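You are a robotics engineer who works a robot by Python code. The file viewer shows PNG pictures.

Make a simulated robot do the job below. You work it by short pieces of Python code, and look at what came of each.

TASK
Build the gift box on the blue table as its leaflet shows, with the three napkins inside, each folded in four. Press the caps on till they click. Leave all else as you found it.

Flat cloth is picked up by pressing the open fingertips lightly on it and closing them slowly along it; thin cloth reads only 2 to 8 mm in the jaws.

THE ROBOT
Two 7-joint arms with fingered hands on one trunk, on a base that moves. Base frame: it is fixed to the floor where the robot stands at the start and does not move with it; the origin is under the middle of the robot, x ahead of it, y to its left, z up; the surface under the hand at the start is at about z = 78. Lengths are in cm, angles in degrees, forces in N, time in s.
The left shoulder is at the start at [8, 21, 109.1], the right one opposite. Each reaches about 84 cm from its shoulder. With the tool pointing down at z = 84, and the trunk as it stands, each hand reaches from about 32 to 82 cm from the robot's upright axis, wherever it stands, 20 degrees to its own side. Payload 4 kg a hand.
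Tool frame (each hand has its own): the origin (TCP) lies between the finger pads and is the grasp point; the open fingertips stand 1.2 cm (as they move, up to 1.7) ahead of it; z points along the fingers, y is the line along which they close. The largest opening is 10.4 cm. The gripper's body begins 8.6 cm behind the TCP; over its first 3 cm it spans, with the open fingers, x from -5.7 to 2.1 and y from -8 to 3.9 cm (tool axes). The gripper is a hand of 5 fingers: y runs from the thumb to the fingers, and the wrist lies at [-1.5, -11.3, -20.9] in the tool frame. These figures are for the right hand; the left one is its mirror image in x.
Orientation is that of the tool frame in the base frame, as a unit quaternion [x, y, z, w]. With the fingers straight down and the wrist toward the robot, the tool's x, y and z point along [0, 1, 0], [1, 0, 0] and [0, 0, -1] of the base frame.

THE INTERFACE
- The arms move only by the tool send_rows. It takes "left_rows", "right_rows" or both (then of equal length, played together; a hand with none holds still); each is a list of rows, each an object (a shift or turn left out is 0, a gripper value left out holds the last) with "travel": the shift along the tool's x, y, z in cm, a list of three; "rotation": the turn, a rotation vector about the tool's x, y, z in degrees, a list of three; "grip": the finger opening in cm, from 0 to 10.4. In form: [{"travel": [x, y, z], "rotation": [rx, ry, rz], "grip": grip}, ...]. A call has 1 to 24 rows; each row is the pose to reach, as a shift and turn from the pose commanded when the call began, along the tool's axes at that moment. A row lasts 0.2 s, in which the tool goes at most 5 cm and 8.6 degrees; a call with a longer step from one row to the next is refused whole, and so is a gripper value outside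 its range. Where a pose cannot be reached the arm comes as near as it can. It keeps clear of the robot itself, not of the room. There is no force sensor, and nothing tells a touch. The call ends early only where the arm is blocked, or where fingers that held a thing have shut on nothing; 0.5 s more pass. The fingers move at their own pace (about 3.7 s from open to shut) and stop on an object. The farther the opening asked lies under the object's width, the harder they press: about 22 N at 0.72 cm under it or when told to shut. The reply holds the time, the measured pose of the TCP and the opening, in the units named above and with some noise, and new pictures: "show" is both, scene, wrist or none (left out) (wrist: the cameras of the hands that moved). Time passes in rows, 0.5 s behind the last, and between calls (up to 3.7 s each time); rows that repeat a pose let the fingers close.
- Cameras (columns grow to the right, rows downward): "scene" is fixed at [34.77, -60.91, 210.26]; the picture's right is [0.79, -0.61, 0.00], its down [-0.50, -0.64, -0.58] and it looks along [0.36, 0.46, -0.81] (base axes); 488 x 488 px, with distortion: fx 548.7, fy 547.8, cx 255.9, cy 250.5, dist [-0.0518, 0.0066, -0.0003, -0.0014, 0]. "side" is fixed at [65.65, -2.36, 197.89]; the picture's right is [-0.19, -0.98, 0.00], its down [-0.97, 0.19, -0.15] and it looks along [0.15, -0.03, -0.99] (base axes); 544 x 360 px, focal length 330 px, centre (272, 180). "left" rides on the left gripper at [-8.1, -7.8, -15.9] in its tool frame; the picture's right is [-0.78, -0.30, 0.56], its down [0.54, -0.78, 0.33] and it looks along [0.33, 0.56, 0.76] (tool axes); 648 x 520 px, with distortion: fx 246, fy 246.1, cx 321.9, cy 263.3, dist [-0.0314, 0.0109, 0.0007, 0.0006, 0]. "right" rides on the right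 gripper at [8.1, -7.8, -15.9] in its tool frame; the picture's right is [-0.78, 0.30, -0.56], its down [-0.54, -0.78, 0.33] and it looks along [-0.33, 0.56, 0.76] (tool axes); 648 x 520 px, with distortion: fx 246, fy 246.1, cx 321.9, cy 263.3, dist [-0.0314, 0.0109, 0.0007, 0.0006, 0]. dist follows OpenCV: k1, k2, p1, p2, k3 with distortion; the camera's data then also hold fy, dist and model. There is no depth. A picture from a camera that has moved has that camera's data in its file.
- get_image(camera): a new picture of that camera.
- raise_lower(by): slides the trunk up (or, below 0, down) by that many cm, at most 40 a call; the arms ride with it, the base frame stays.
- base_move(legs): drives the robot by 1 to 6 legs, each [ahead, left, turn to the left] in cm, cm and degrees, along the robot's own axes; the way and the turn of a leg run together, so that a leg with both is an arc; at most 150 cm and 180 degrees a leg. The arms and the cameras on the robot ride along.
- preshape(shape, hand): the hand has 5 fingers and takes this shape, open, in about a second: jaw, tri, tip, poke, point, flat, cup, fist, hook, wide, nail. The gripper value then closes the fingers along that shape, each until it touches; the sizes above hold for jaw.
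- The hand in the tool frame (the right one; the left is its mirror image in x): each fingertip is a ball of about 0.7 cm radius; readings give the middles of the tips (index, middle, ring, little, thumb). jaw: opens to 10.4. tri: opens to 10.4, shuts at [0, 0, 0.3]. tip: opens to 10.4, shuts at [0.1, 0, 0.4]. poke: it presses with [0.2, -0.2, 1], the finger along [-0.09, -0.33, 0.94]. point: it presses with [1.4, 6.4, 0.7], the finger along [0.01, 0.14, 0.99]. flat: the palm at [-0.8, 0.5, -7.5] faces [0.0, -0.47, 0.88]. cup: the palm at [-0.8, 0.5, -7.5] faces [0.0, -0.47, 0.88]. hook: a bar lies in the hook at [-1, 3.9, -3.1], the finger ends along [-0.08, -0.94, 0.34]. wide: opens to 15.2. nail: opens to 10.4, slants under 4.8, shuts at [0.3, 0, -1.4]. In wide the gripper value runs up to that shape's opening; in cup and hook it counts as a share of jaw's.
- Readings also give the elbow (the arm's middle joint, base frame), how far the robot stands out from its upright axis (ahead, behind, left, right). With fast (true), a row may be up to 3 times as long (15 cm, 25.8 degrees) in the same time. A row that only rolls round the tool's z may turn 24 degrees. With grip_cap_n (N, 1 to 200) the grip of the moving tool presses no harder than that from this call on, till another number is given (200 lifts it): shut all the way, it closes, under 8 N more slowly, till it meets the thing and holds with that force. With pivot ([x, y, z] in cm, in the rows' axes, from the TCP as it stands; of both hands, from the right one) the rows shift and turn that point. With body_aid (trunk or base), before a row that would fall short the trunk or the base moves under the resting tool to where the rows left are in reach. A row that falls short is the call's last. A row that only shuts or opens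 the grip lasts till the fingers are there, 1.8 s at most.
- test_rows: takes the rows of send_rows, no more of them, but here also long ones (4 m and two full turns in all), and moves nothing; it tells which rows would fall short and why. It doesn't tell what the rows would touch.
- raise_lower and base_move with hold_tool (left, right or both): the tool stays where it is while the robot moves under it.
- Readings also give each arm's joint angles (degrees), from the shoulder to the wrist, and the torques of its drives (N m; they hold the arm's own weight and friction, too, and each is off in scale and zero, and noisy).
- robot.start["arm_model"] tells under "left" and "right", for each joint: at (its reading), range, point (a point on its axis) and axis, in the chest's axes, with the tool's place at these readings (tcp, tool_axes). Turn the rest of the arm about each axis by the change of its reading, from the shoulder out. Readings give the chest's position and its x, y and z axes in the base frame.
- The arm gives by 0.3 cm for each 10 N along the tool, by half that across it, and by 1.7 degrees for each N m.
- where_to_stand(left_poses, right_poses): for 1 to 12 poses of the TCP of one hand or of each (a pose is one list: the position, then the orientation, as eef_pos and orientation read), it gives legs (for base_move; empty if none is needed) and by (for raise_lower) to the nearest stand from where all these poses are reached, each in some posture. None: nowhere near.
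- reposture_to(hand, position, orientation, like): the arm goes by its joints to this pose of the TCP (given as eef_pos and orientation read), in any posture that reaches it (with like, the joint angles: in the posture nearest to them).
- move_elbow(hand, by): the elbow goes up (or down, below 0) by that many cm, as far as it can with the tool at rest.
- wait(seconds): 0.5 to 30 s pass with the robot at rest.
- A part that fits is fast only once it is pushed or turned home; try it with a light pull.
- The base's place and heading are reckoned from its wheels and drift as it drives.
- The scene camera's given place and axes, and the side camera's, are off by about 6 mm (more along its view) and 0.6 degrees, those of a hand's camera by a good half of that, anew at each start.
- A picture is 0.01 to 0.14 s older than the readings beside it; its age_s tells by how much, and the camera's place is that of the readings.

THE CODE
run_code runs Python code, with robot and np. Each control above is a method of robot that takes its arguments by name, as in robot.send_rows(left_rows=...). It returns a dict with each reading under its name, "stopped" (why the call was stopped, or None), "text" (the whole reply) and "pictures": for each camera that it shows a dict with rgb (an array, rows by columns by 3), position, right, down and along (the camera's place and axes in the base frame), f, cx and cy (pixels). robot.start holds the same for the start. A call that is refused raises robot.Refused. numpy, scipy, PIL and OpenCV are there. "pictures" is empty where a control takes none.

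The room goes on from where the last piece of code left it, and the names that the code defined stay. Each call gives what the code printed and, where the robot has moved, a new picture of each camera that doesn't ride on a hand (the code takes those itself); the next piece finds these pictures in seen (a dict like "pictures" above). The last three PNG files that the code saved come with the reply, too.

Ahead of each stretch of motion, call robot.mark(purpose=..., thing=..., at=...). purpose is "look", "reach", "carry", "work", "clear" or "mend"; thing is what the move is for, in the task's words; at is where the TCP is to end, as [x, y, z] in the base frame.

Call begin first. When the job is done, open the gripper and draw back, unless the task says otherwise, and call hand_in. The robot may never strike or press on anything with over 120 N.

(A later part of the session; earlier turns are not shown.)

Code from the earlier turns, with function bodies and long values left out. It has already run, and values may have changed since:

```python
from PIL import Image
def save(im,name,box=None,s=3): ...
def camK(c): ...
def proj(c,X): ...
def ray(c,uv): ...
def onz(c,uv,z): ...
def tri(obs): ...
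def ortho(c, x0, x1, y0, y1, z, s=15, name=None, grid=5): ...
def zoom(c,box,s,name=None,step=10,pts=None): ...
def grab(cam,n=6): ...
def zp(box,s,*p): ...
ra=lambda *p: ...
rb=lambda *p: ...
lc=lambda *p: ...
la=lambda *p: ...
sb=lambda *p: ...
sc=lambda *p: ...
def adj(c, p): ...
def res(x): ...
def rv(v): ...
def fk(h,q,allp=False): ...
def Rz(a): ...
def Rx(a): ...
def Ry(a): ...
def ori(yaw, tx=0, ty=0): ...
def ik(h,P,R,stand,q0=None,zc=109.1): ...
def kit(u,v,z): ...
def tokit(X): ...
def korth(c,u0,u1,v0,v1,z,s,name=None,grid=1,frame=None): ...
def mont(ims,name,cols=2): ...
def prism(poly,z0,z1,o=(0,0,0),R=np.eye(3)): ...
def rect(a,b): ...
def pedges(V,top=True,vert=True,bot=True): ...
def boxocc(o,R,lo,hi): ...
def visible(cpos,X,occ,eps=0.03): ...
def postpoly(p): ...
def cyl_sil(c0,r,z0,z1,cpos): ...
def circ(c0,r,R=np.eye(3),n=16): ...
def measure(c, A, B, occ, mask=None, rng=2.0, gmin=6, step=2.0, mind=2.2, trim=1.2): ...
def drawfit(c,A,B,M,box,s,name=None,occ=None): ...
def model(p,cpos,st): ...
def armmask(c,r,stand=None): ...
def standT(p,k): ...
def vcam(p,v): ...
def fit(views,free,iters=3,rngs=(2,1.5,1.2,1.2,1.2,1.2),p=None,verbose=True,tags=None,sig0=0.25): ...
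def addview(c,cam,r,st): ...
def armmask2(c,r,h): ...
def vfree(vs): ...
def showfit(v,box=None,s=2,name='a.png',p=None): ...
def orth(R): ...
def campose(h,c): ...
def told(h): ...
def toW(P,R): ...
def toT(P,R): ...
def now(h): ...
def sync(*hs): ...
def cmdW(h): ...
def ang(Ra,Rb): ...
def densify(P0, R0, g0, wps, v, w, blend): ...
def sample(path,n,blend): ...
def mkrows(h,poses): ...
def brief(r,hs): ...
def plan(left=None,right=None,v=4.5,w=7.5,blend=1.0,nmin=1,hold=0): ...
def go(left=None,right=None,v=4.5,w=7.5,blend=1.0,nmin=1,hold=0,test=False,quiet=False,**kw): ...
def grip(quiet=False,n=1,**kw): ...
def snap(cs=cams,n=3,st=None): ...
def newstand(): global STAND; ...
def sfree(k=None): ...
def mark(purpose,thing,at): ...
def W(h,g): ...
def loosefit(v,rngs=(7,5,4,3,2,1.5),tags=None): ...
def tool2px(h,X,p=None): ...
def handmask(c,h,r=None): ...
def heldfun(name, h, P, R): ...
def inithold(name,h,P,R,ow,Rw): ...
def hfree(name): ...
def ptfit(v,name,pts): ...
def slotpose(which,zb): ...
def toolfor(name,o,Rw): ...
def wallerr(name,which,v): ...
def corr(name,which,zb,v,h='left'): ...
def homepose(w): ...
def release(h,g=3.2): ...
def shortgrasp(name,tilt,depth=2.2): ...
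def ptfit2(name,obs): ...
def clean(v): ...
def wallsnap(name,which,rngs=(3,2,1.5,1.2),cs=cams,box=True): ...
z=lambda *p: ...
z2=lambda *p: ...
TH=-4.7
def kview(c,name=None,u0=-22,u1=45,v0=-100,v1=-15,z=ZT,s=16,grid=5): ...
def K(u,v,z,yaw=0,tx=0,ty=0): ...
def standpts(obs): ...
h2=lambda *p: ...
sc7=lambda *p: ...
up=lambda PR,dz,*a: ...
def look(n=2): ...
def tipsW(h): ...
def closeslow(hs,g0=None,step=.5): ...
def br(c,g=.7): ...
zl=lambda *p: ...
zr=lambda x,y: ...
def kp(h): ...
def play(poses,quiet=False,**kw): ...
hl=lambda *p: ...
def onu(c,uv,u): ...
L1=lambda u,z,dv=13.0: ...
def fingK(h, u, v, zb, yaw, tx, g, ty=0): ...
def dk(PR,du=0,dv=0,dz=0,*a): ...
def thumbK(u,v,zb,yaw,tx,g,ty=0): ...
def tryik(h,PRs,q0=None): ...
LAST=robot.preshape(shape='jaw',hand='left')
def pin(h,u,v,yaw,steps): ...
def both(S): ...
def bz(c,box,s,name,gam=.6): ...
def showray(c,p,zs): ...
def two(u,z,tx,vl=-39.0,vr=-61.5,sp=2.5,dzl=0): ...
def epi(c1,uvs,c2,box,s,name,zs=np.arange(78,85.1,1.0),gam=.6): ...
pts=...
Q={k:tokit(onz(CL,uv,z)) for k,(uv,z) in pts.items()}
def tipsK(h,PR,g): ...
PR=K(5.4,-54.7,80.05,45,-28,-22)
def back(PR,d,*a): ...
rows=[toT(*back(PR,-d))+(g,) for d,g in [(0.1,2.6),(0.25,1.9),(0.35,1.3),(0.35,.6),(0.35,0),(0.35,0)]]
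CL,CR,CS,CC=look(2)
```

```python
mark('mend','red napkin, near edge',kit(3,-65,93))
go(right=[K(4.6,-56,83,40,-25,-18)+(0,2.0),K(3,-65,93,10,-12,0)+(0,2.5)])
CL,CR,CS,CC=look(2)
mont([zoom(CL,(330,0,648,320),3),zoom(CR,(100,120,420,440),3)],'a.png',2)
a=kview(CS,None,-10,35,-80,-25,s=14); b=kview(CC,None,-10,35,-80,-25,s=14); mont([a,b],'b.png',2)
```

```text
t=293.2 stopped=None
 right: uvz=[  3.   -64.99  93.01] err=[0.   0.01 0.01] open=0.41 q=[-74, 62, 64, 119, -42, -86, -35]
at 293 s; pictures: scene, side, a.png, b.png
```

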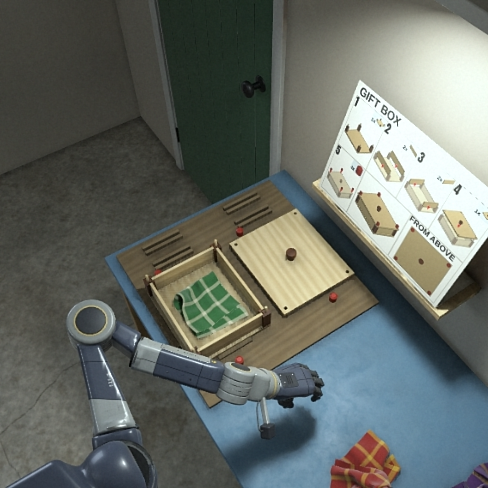

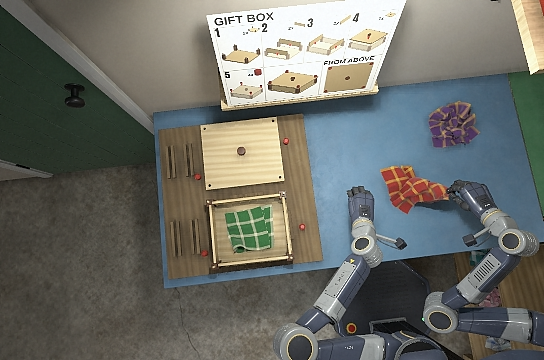

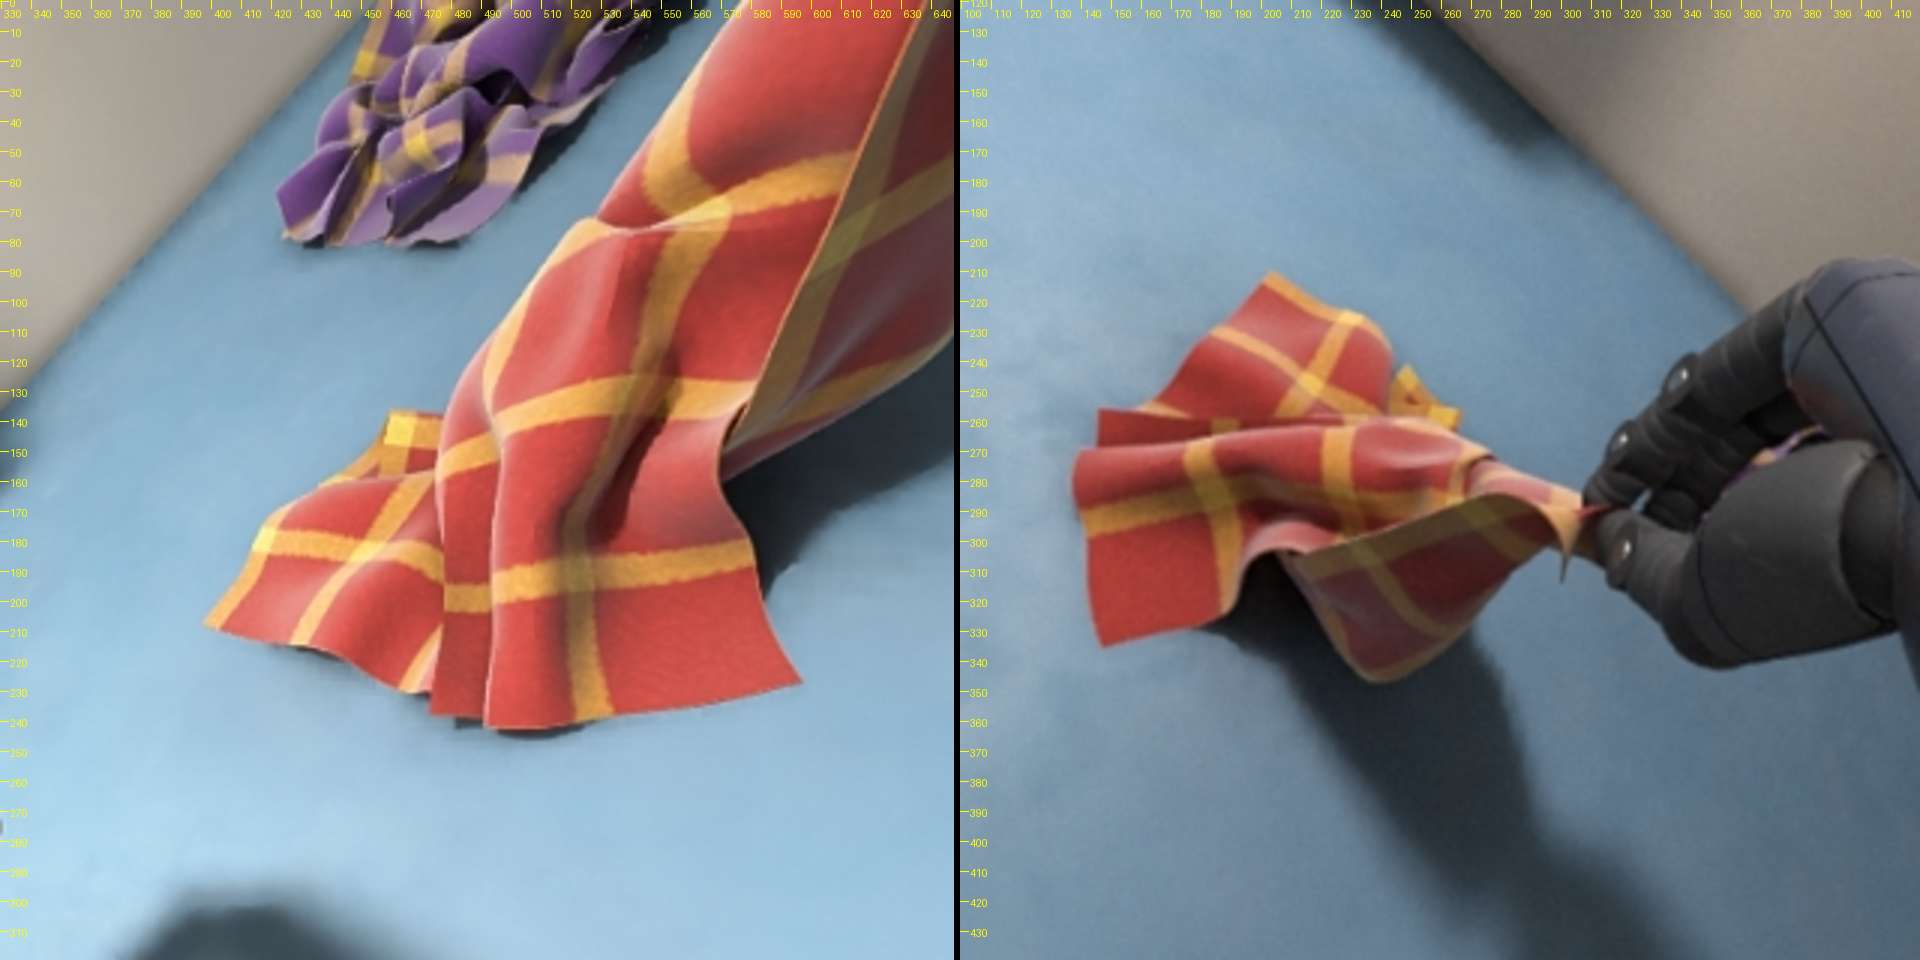

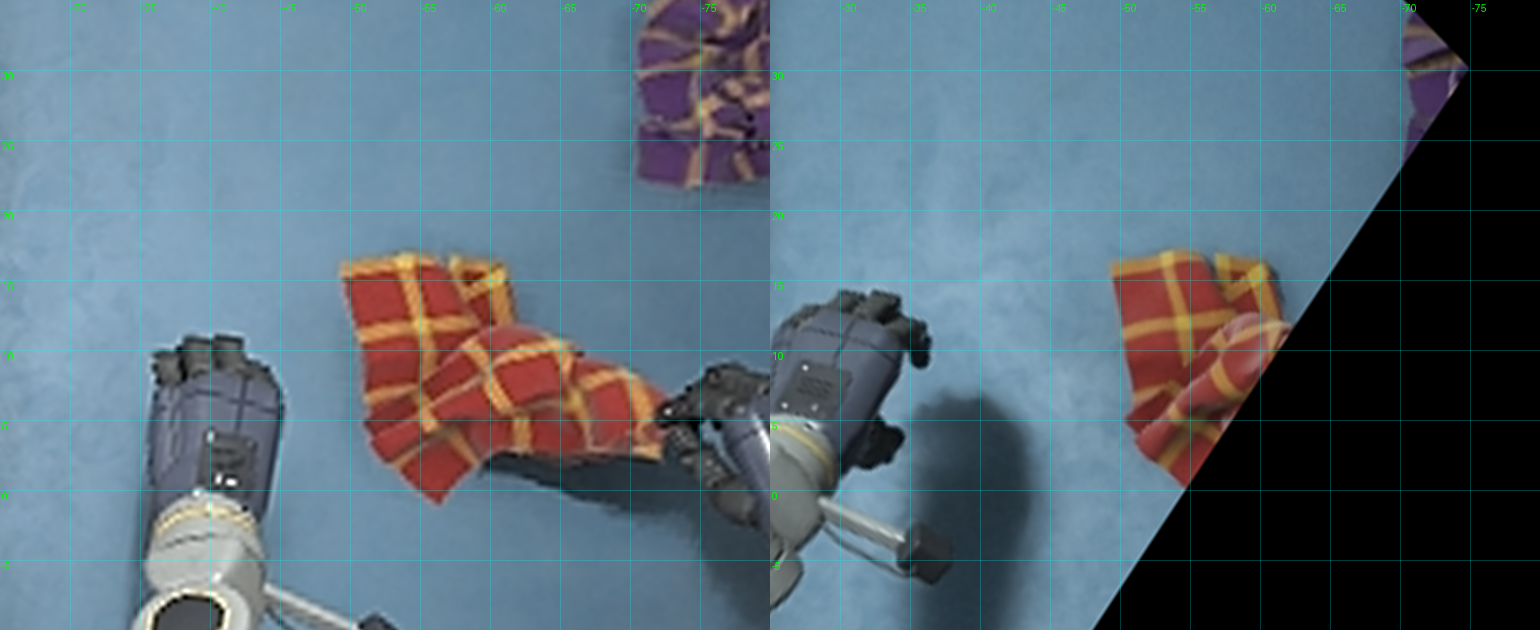

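```python
for nm,a,b in [('NL',(597,227),(148,335)),('s4',(582,188),(186,325)),('s5',(580,179),(191,318)),('s9',(577,137),(212,303)),('x',(524,190),(183,288)),('side5',(528,239),(141,293)),('pl',(493,242),(139,271))]:
    X,e=tri([(CL,a),(CR,b)]); print(nm,tokit(X),e)
epi(CL,[(597,227),(588,205),(582,188),(580,179),(571,165),(570,150),(577,137),(617,55)],CR,(125,240,315,360),8,'a.png',zs=np.arange(78,89.1,1.))
```

```text
NL [ -1.22 -56.33  78.1 ] [0.02, 0.02]
s4 [  1.29 -58.4   79.17] [0.1, 0.1]
s5 [  1.58 -58.34  80.28] [0.01, 0.01]
s9 [  2.46 -58.96  83.72] [0.03, 0.03]
x [  3.67 -55.65  80.72] [0.23, 0.23]
side5 [  1.44 -52.91  78.53] [0.01, 0.01]
pl [  3.12 -51.09  78.81] [0.11, 0.11]
at 293 s; pictures: a.png
```

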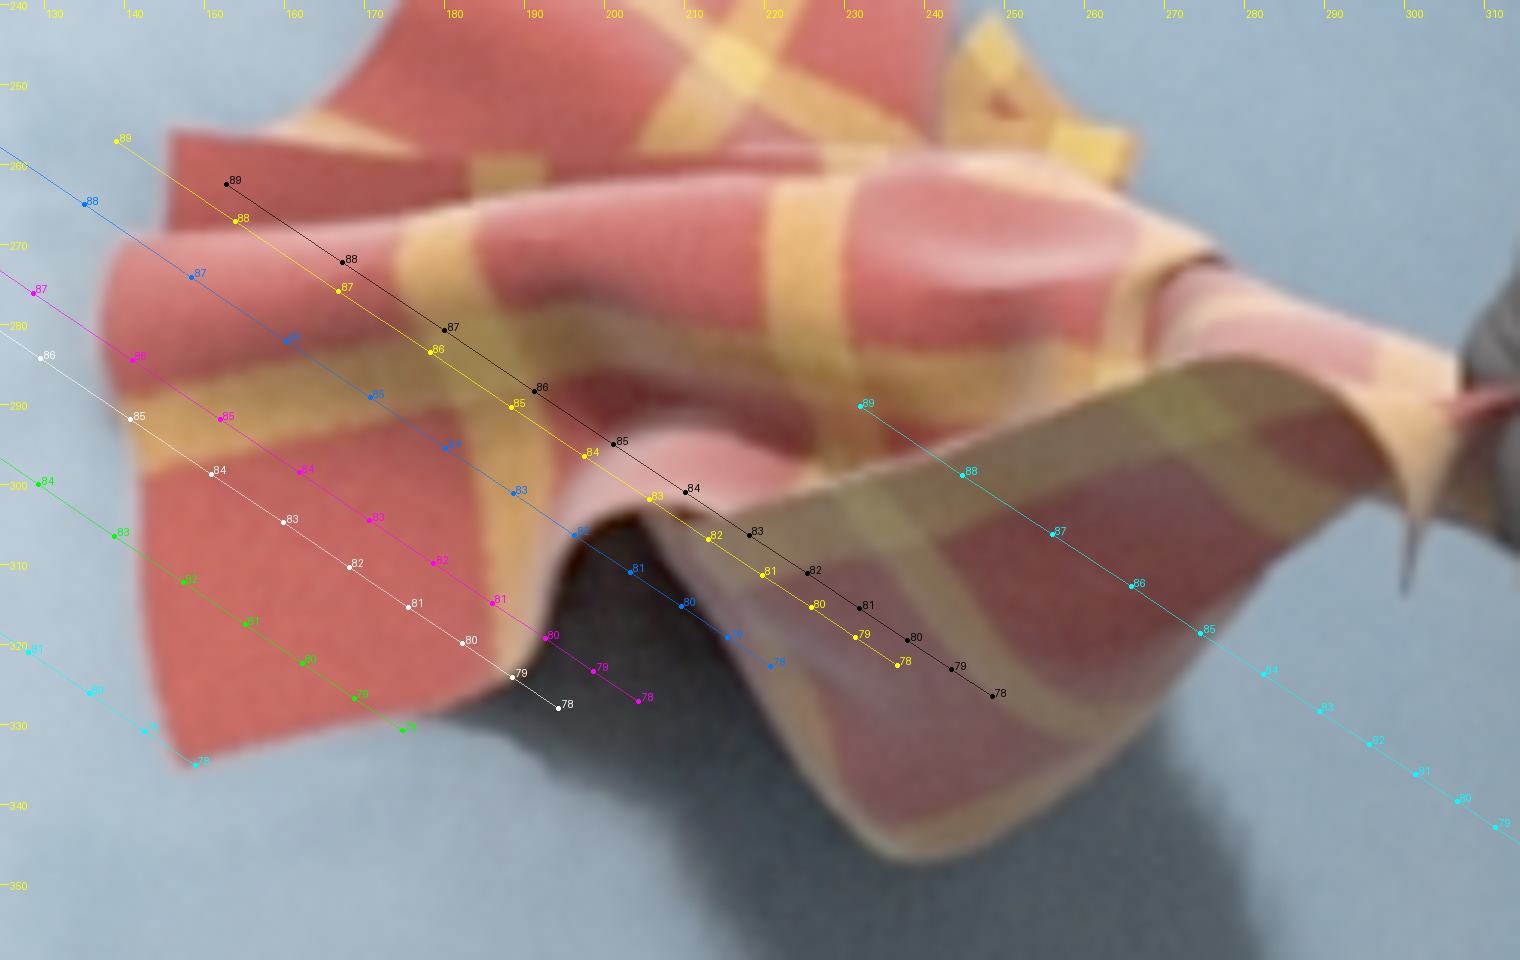

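```python
tryik('right',[K(6,-63,113,10,-38,0)])
mark('mend','red napkin, let it hang',kit(6,-63,113))
go(right=[K(6,-63,113,10,-38,0)+(0,3.0)],hold=2)
CL,CR,CS,CC=look(2)
mont([Image.fromarray(CL['rgb']),Image.fromarray(CR['rgb'])],'a.png',2)
mont([zoom(CS,(350,120,544,260),4),zoom(CC,(300,350,488,488),4)],'b.png',2)
```

```text
[  6. -63. 113.] (array([-68.85,  75.46,  42.84, 115.92, -44.73, -79.62, -33.16]), np.float64(0.00031190015360400744), np.float64(31.07516925487613), array([ 36.49, -46.29, 100.21]))
t=296.2 stopped=None
 right: uvz=[  6.03 -63.03 113.07] err=[ 0.03 -0.03  0.07] open=0.41 q=[-70, 78, 43, 117, -47, -80, -35]
at 297 s; pictures: scene, side, a.png, b.png
```

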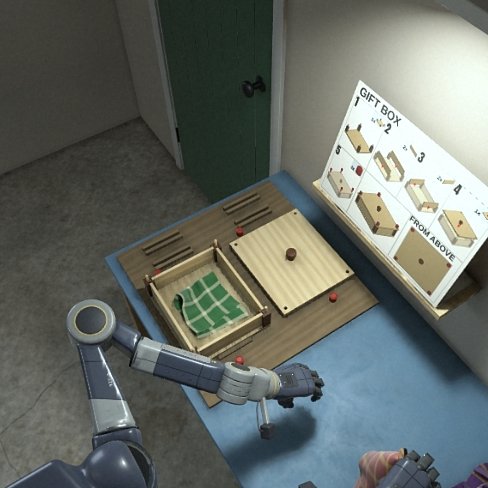

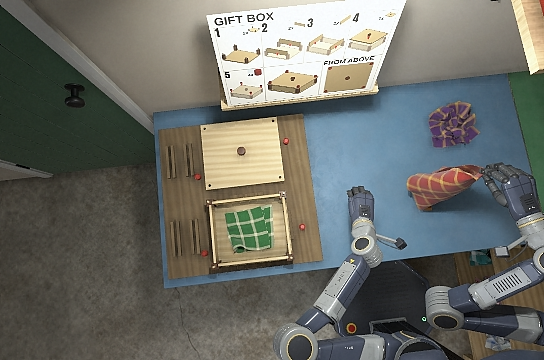

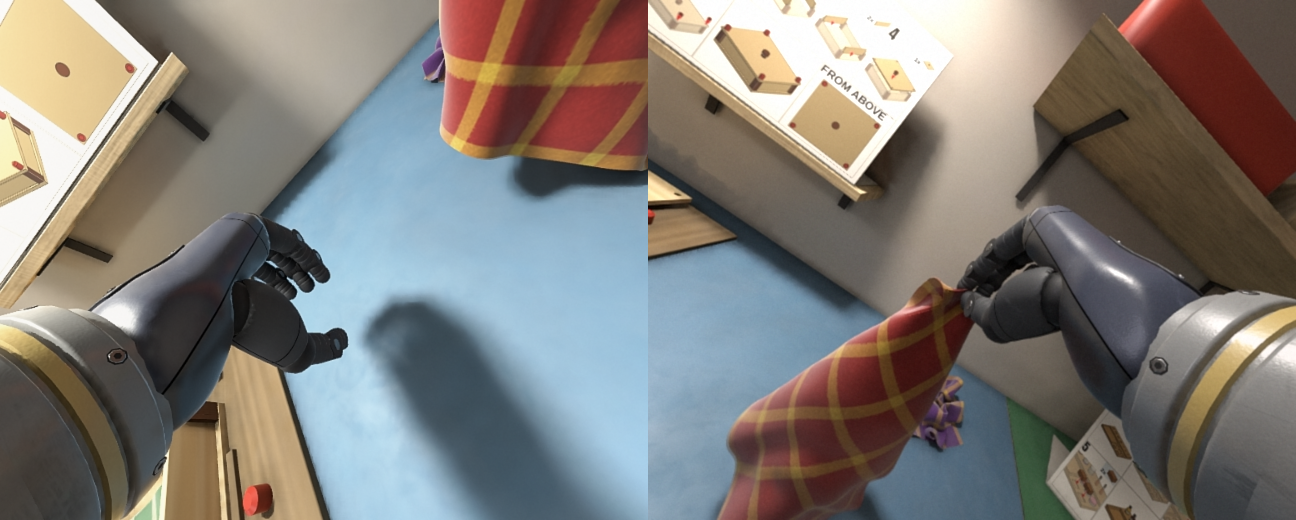

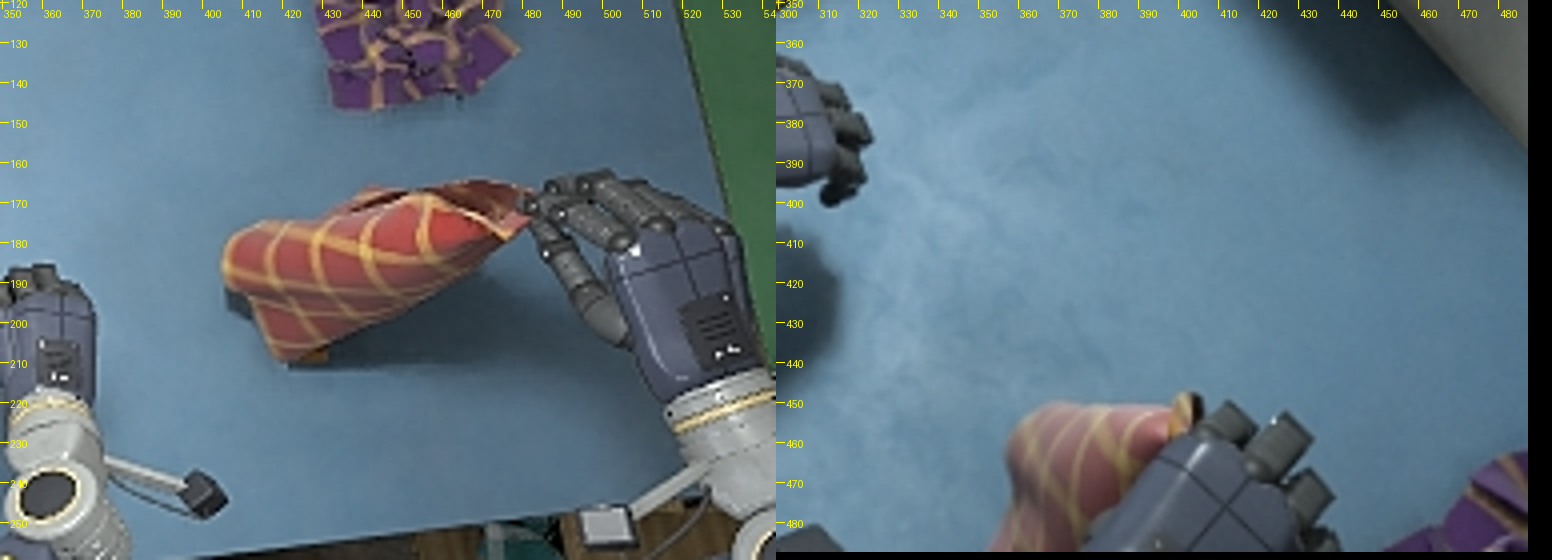

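```python
def HS(h,u,v,z,a,p,roll=0):
    # handshake pose: tool z at azimuth a (deg, positive = to the robot's left), pitched down by p; index finger on top
    az=np.radians(a);pp=np.radians(p)
    zz=np.array([np.cos(az)*np.cos(pp),np.sin(az)*np.cos(pp),-np.sin(pp)])
    upv=np.array([0,0,1.])-zz*zz[2]; upv/=np.linalg.norm(upv)
    xx=-upv if h=='left' else upv
    yy=np.cross(zz,xx); R=np.c_[xx,yy,zz]@Rz(roll)
    return kit(u,v,z),Rz(TH)@R
for tx in (-15,-30):
    for yaw in (70,90): print(tx,yaw,end=' ');tryik('right',[K(6,-63,115,yaw,tx,0)])
for a in (-45,-70,-90):
    print(a,end=' ');tryik('left',[HS('left',6,-50,87,a,25)])
print(LAST['left_joint angles'],LAST['right_joint angles'])
print([ (j['range']) for j in robot.start['arm_model']['left']['joints']] if 'joints' in robot.start['arm_model']['left'] else robot.start['arm_model']['left'])
```

```text
-15 70 [  6. -63. 115.] (array([ -44.59,  118.9 ,   76.76,   73.94,  -59.68, -115.  ,  -84.59]), np.float64(0.0015932119057648856), np.float64(3.510081114654895e-12), array([ 44.18, -54.27, 123.27]))
-15 90 [  6. -63. 115.] (array([ -33.87,  124.  ,   98.16,   56.84,  -70.02, -115.  ,  -95.01]), np.float64(2.071836543294354), np.float64(1.4210854715202004e-14), array([ 45.69, -58.99, 126.18]))
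-30 70 [  6. -63. 115.] (array([ -43.59,  120.18,   84.2 ,   83.43,  -51.36, -115.  ,  -91.38]), np.float64(0.0019391454590790978), np.float64(5.684341886080802e-14), array([ 44.12, -54.86, 124.08]))
-30 90 [  6. -63. 115.] (array([ -28.56,  124.  ,  108.56,   60.8 ,  -62.98, -115.  ,  -98.53]), np.float64(2.7293892192749465), np.float64(1.4210854715202004e-14), array([ 46.72, -61.12, 126.47]))
-45 [  6. -50.  87.] (array([  74.87,   23.3 , -105.33,  119.7 ,  -18.6 ,  -54.08,  116.71]), np.float64(0.0015258865026915184), np.float64(27.301626112530442), array([ 31.23, -18.5 ,  81.84]))
-70 [  6. -50.  87.] (array([ 54.15,   6.41, -51.43, 112.69,  41.39, -55.1 ,  40.73]), np.float64(0.0002082990943434526), np.float64(34.31200944598682), array([ 28.99, -28.13,  79.21]))
-90 [  6. -50.  87.] (array([ 61.34,  28.14, -62.86,  98.82,  74.87, -57.37,  26.49]), np.float64(0.0001778526416947824), np.float64(45.657884660057), array([ 34.7 , -18.66,  82.31]))
[70.6, 99.6, -99.9, 118.0, 57.9, -40.1, 51.6] [-70.2, 77.9, 43.1, 116.8, -46.6, -79.7, -35.3]
{'at': [60.82, 87.87, -51.42, 98.98, 71.96, -97.22, 30.04], 'range': [[-107.0, 107.0], [-66.0, 124.0], [-147.0, 147.0], [2.0, 147.0], [-164.0, 164.0], [-115.0, 115.0], [-172.0, 172.0]], 'point': [[7.69, 20.82, 7.06], [7.71, 20.83, 0.06], [12.1, 28.69, -0.25], [20.95, 47.73, -2.22], [25.6, 41.38, 3.63], [37.99, 31.31, 16.32], [42.24, 31.31, 10.76]], 'axis': [[-0.0027, -0.0015, 1.0], [0.8731, -0.4876, 0.0016], [-0.4873, -0.8725, 0.0345], [0.5324, -0.3282, -0.7802], [-0.6075, 0.4936, -0.6223], [-0.3955, -0.8674, -0.3019], [-0.6069, 0.0001, 0.7947]], 'slides': [False, False, False, False, False, False, False], 'tcp': [49.48, 29.8, -4.53], 'tool_axes': [[-0.0026, 1.0, -0.0021], [1.0, 0.0026, 0.0064], [0.0064, -0.0021, -1.0]]}
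at 297 s; pictures: none, as the robot has not moved
```

```python
for u,v in [(4,-63),(4,-72)]:
  for yaw,tx,ty in [(60,-20,0),(60,-20,-25),(80,-10,-30),(90,0,-40),(100,5,-45),(110,10,-45)]:
    print((yaw,tx,ty),end=' ');tryik('right',[K(u,v,115,yaw,tx,ty)])
bz(CS,(395,150,500,220),12,'a.png',.7); bz(CR,(50,260,350,520),4,'b.png',.6)
```

```text
(60, -20, 0) [  4. -63. 115.] (array([ -52.23,  115.69,   68.78,   88.65,  -55.38, -113.8 ,  -81.22]), np.float64(0.0014760211811183457), np.float64(1.1990713046087649), array([ 42.22, -51.31, 121.53]))
(60, -20, -25) [  4. -63. 115.] (array([ -63.17,  108.75,   57.96,  101.05,  -53.01, -105.86,  -98.28]), np.float64(0.0012381461797541472), np.float64(9.139936817368735), array([ 38.75, -47.33, 117.81]))
(80, -10, -30) [  4. -63. 115.] (array([ -59.63,  114.15,   62.4 ,   92.52,  -59.34, -111.59, -113.8 ]), np.float64(0.0014969853761153224), np.float64(3.4064857309141843), array([ 39.64, -48.99, 120.6 ]))
(90, 0, -40) [  4. -63. 115.] (array([ -63.83,  111.75,   58.4 ,   95.35,  -61.24, -109.05, -124.74]), np.float64(0.001430055633941988), np.float64(5.945716655681551), array([ 38.19, -47.59, 119.31]))
(100, 5, -45) [  4. -63. 115.] (array([ -63.81,  111.71,   58.86,   96.65,  -60.24, -110.49, -134.6 ]), np.float64(0.0015551028263707304), np.float64(4.5132112771829185), array([ 38.19, -47.59, 119.3 ]))
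(110, 10, -45) [  4. -63. 115.] (array([ -62.32,  113.66,   60.78,   93.91,  -62.47, -112.83, -141.43]), np.float64(0.001697316672796348), np.float64(2.173231498228205), array([ 38.6 , -48.25, 120.31]))
(60, -20, 0) [  4. -72. 115.] (array([ -40.21,  124.  ,   78.36,   87.14,  -65.91, -115.  ,  -93.49]), np.float64(1.1275195650742909), np.float64(1.4210854715202004e-14), array([ 44.38, -56.58, 125.61]))
(60, -20, -25) [  4. -72. 115.] (array([ -49.44,  116.45,   63.49,  100.93,  -57.91, -113.96, -111.32]), np.float64(0.0017614646283002236), np.float64(1.0387981808206064), array([ 43.22, -52.29, 121.74]))
(80, -10, -30) [  4. -72. 115.] (array([ -47.73,  123.94,   70.52,   92.16,  -69.62, -115.  , -127.82]), np.float64(0.0022777475131239362), np.float64(1.4210854715202004e-14), array([ 42.28, -54.13, 125.37]))
(90, 0, -40) [  4. -72. 115.] (array([ -51.49,  119.48,   63.83,   96.07,  -67.85, -115.  , -138.64]), np.float64(0.0020399680529667144), np.float64(1.8474111129762605e-13), array([ 41.99, -52.16, 123.17]))
(100, 5, -45) [  4. -72. 115.] (array([ -51.97,  121.15,   65.52,   97.09,  -69.17, -115.  , -149.34]), np.float64(0.002333949339015098), np.float64(1.4210854715202004e-14), array([ 41.49, -52.33, 123.98]))
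(110, 10, -45) [  4. -72. 115.] (array([ -51.32,  124.  ,   68.65,   94.29,  -73.62, -115.  , -156.33]), np.float64(0.16693777602247836), np.float64(3.694822225952521e-13), array([ 41.11, -53.09, 125.34]))
at 297 s; pictures: a.png, b.png
```

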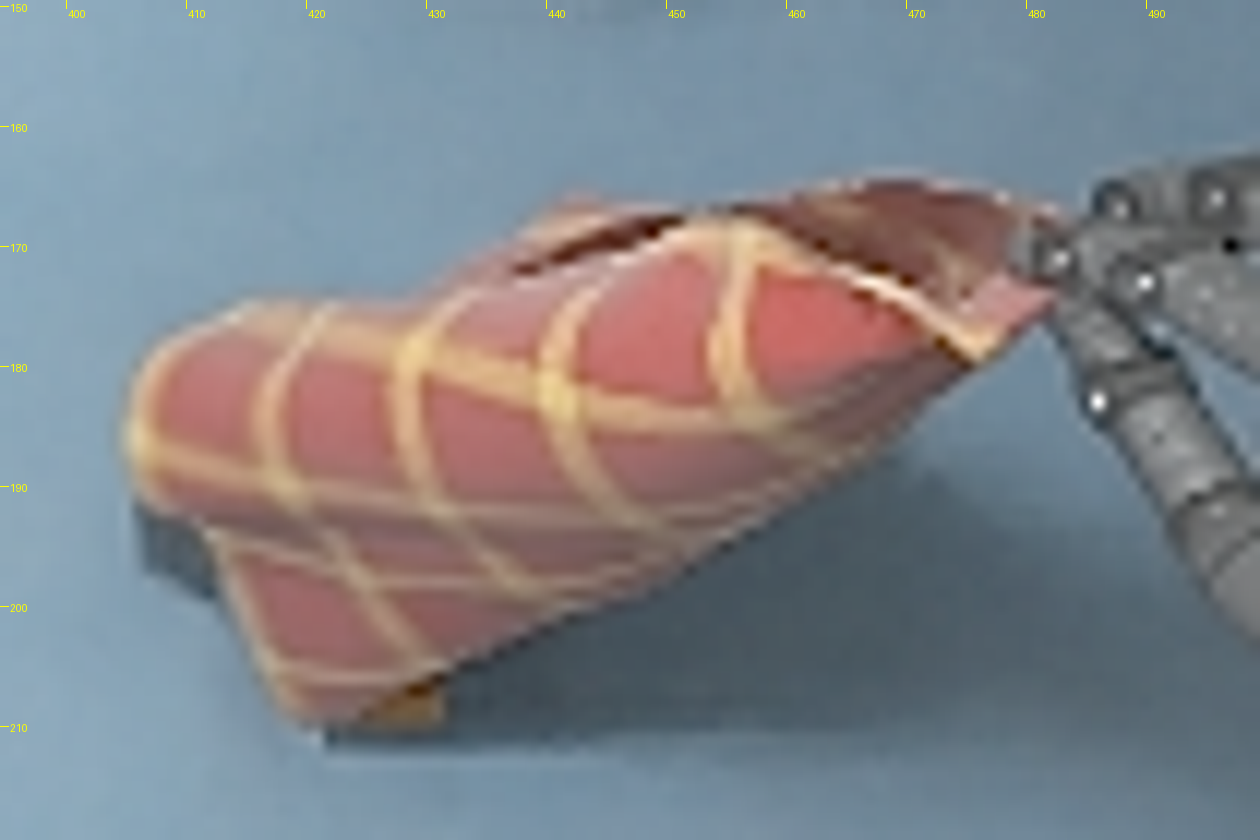

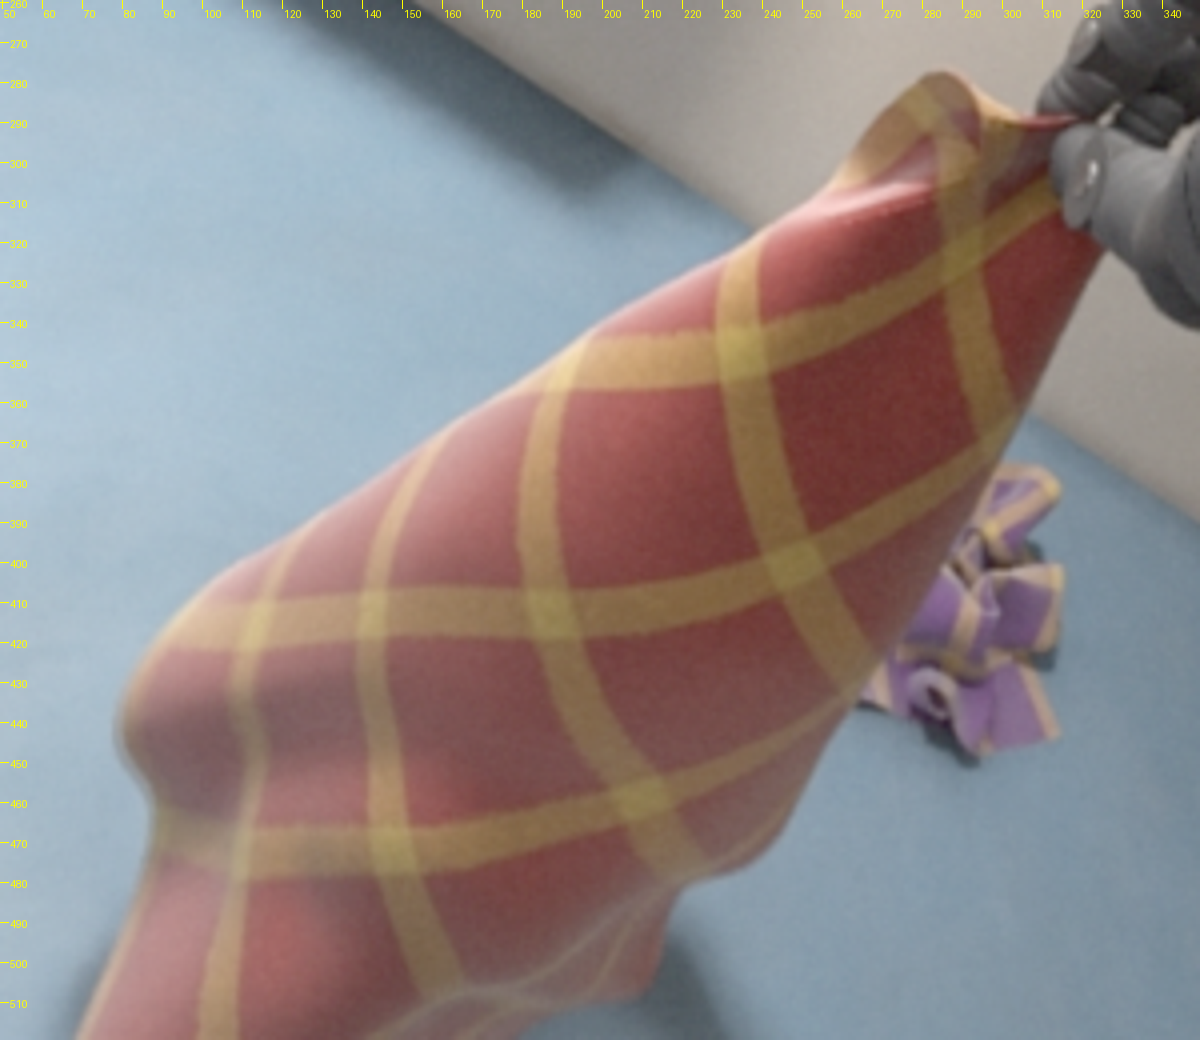

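```python
Lp=HS('left',3,-46,90,-65,30); Rp=K(5,-62,116,72,-15,-25)
r=go(left=[Lp+(3.6,)],right=[Rp+(0,)],w=6,test=True)
print(r['text'] if isinstance(r,dict) else r)
```

```text
12 rows; right hand would fall short: row 11, 12 (row 11: the arm would meet the robot's body; short by 0.3 cm and 7.0 degrees; another posture of the arm reaches the last pose; with body_aid the robot looks for a place from which the rows are in reach)
left fingertips at the last pose, as now bent (base frame): [[70.8, -41.9, 90.6], [70.7, -41.0, 89.1], [70.3, -39.9, 87.8], [69.8, -38.2, 87.1], [65.6, -43.4, 90.1]]
right fingertips at the last pose, as now bent (base frame): [[68.8, -57.2, 115.8], [70.1, -57.8, 116.5], [71.2, -59.0, 117.2], [71.9, -59.6, 119.1], [68.8, -58.5, 116.2]]
right hand would fall short: row 11, 12 (row 11: the arm would meet the robot's body; short by 0.3 cm and 7.0 degrees; another posture of the arm reaches the last pose; with body_aid the robot looks for a place from which the rows are in reach)
left fingertips at the last pose, as now bent (base frame): [[70.8, -41.9, 90.6], [70.7, -41.0, 89.1], [70.3, -39.9, 87.8], [69.8, -38.2, 87.1], [65.6, -43.4, 90.1]]
right fingertips at the last pose, as now bent (base frame): [[68.8, -57.2, 115.8], [70.1, -57.8, 116.5], [71.2, -59.0, 117.2], [71.9, -59.6, 119.1], [68.8, -58.5, 116.2]]
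at 299 s; pictures: scene, side
```

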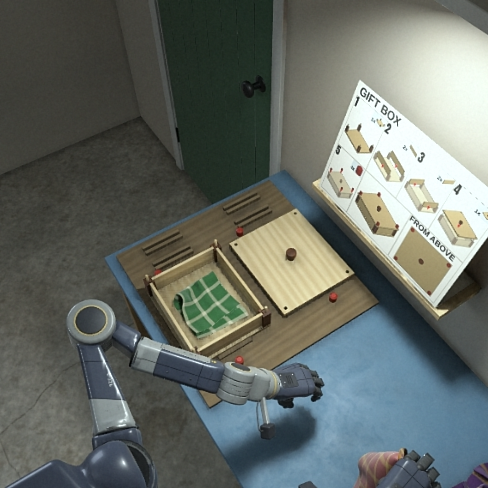

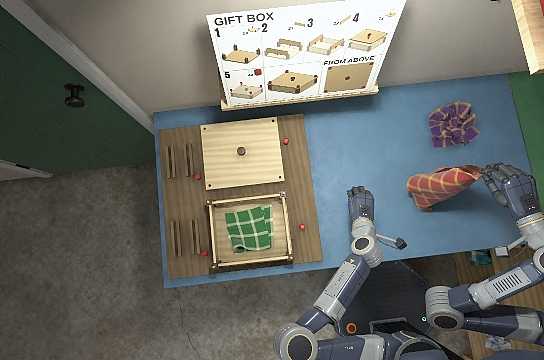

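```python
for uv,o in [((6,-60),(62,-15,-25)),((8,-60),(70,-10,-25)),((6,-58),(70,0,-30)),((6,-58),(65,-15,-10))]:
    Rp=K(uv[0],uv[1],115.5,*o); print(uv,o)
    import io,contextlib
    s=io.StringIO()
    with contextlib.redirect_stdout(s): r=go(left=[HS('left',3,-43,90,-65,30)+(3.6,)],right=[Rp+(0,)],w=6,test=True)
    print(s.getvalue().split('\n')[0][:260])
```

```text
(6, -60) (62, -15, -25)
12 rows; every row is in reach
(8, -60) (70, -10, -25)
12 rows; every row is in reach
(6, -58) (70, 0, -30)
12 rows; every row is in reach
(6, -58) (65, -15, -10)
12 rows; right hand would fall short: row 12 (row 12: the arm would meet the robot's body; short by 0.6 cm and 6.0 degrees; another posture of the arm reaches the last pose; with body_aid the robot looks for a place from which the rows are in reach)
at 299 s; pictures: scene, side
```

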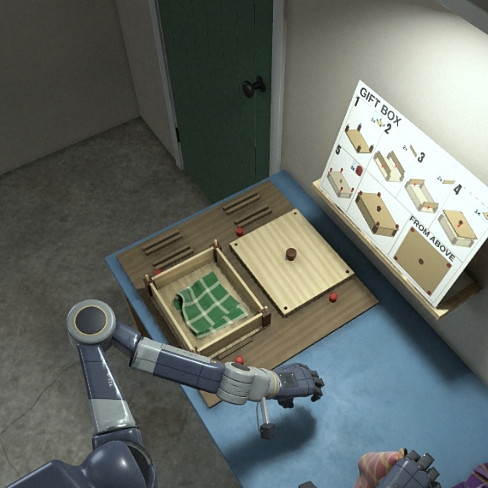

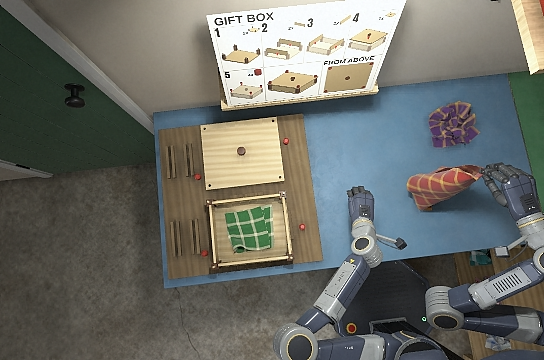

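```python
Lp=HS('left',5,-43,90,-65,30); Rp=K(8,-60,115.5,70,-10,-25)
mark('mend','red napkin, near left corner',Lp[0])
go(left=[Lp+(3.6,)],right=[Rp+(0,)],w=6,hold=3)
CL,CR,CS,CC=look(2)
mont([Image.fromarray(CL['rgb']),Image.fromarray(CR['rgb'])],'a.png',2)
mont([zoom(CS,(330,110,544,260),4),zoom(CC,(290,340,488,488),4)],'b.png',2)
print(LAST['left_elbow'] if 'left_elbow' in LAST else [k for k in LAST])
```

```text
t=302.5 stopped=None
 left: uvz=[  4.98 -43.    90.1 ] err=[-0.02 -0.    0.1 ] open=3.7 q=[84, 57, -96, 121, 41, -37, 90]
 right: uvz=[  8.   -60.12 115.54] err=[ 0.   -0.12  0.04] open=0.41 q=[-50, 100, 47, 83, -38, -115, -86]
[31.9, -5.4, 92.5]
at 303 s; pictures: scene, side, a.png, b.png
```

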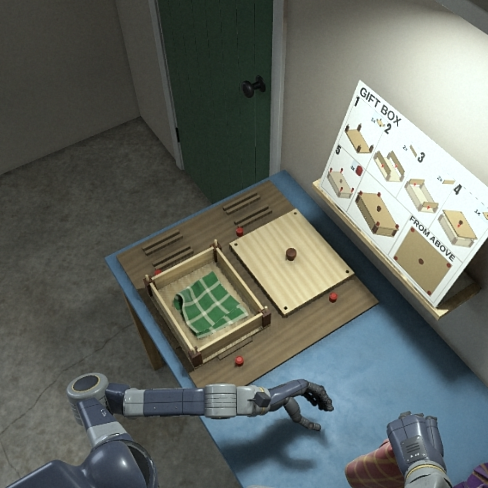

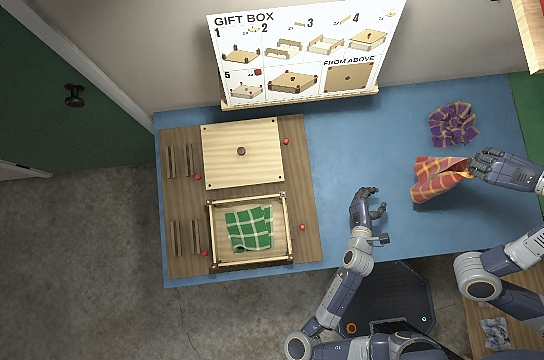

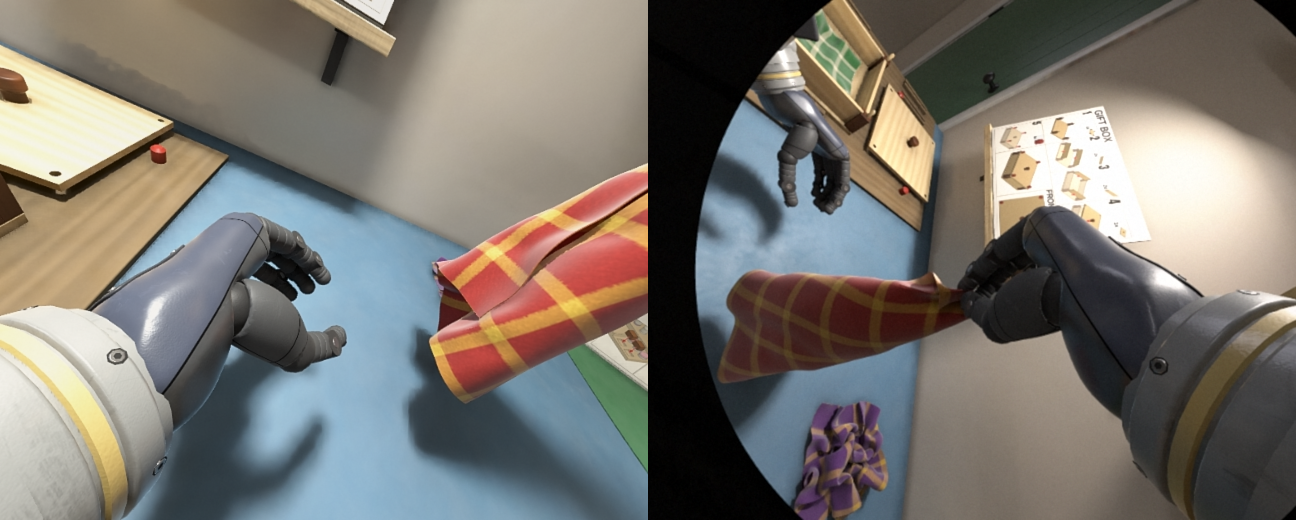

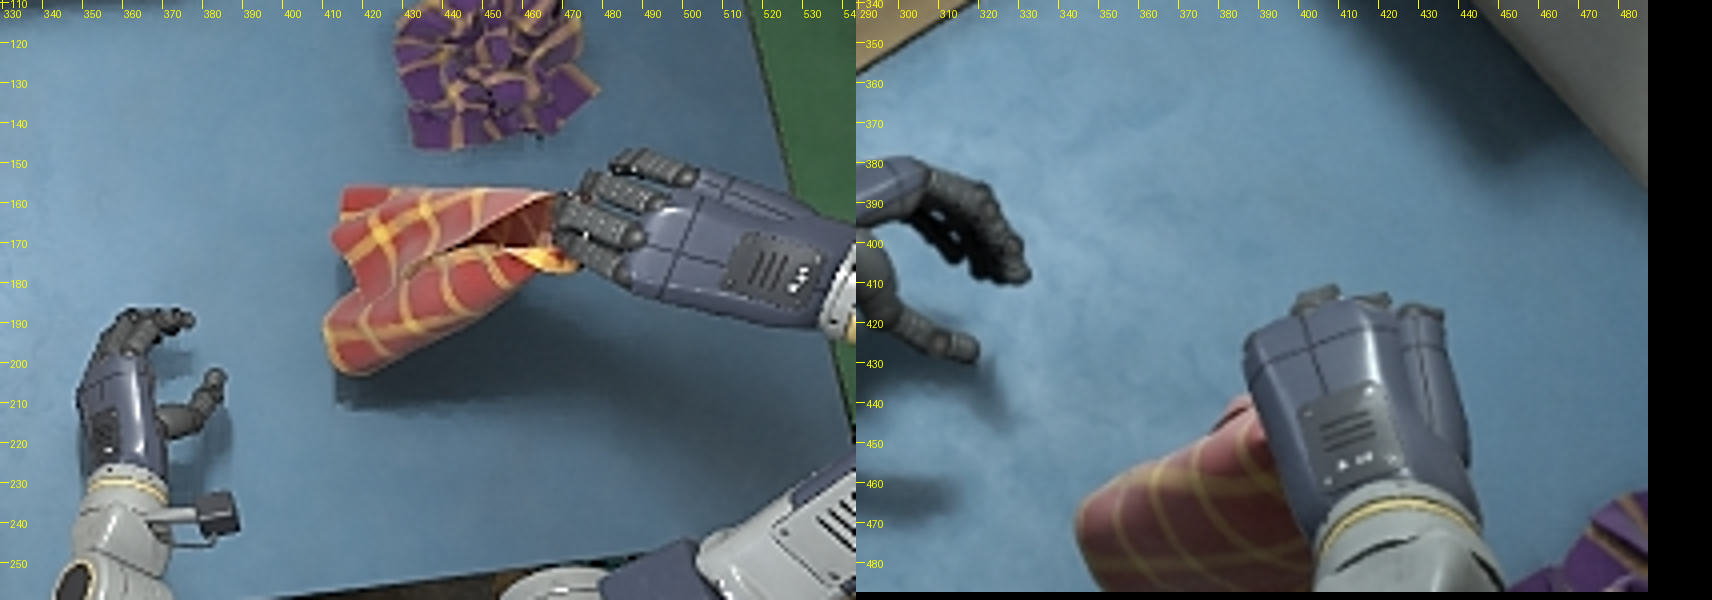

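```python
a=zoom(CL,(415,160,648,410),4.2); b=zoom(CS,(400,145,490,215),11); mont([a,b],'a.png',2)
```

```text
at 303 s; pictures: a.png
```

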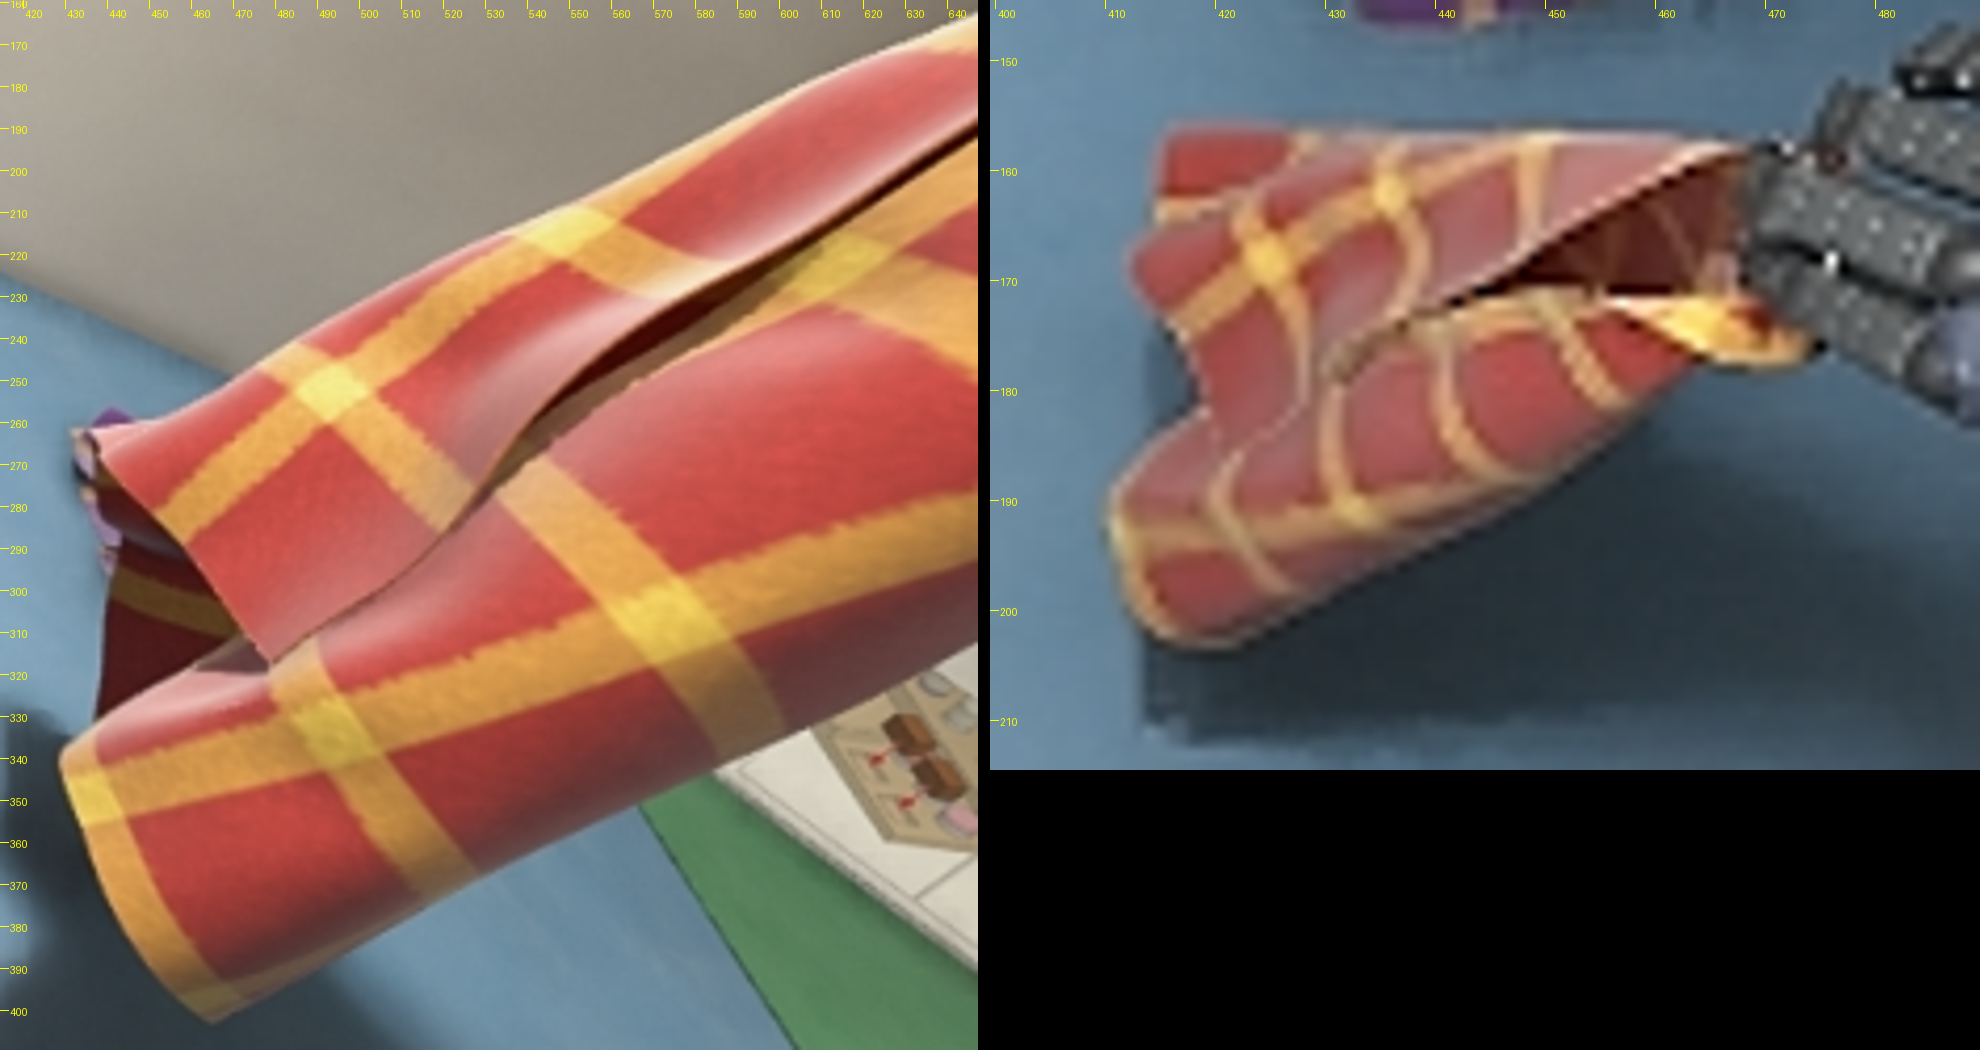

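```python
for nm,a,b in [('NL',(479,317),(420,185.5)),('e4.5',(524,280),(427.5,180.5)),('x',(493,253),(424.7,168.3)),('side4.5',(455,285),(416.3,174)),('e9.5',(582,225),(436,173.8)),('x9',(551,215),(436,162)),('tip',(437,264),(412.3,168.8)),
  ('in1',(492,334),(421,192.5)),('in2',(571,308),(431.8,191.3)),('in3',(433,349),(411,192.5)),('in4',(611,222),(440.7,173.8))]:
    X,e=tri([(CL,a),(CS,b)]); print(nm,np.round(tokit(X),1),e)
```

```text
NL [  6.9 -56.   93.1] [0.23, 0.23]
e4.5 [  7.8 -56.4  97.6] [0.14, 0.14]
x [ 11.9 -56.6  96.6] [0.03, 0.03]
side4.5 [ 10.9 -55.8  92.3] [0.05, 0.05]
e9.5 [  9.  -56.7 102.5] [0.02, 0.02]
x9 [ 12.6 -58.  101.4] [0.02, 0.02]
tip [ 12.9 -54.4  92.4] [0.32, 0.32]
in1 [  4.6 -55.5  94. ] [0.18, 0.18]
in2 [  4.2 -56.3  99. ] [0.15, 0.15]
in3 [  5.4 -54.7  88.4] [0.13, 0.13]
in4 [  8.7 -57.5 103.5] [0.01, 0.01]
at 303 s; pictures: none, as the robot has not moved
```

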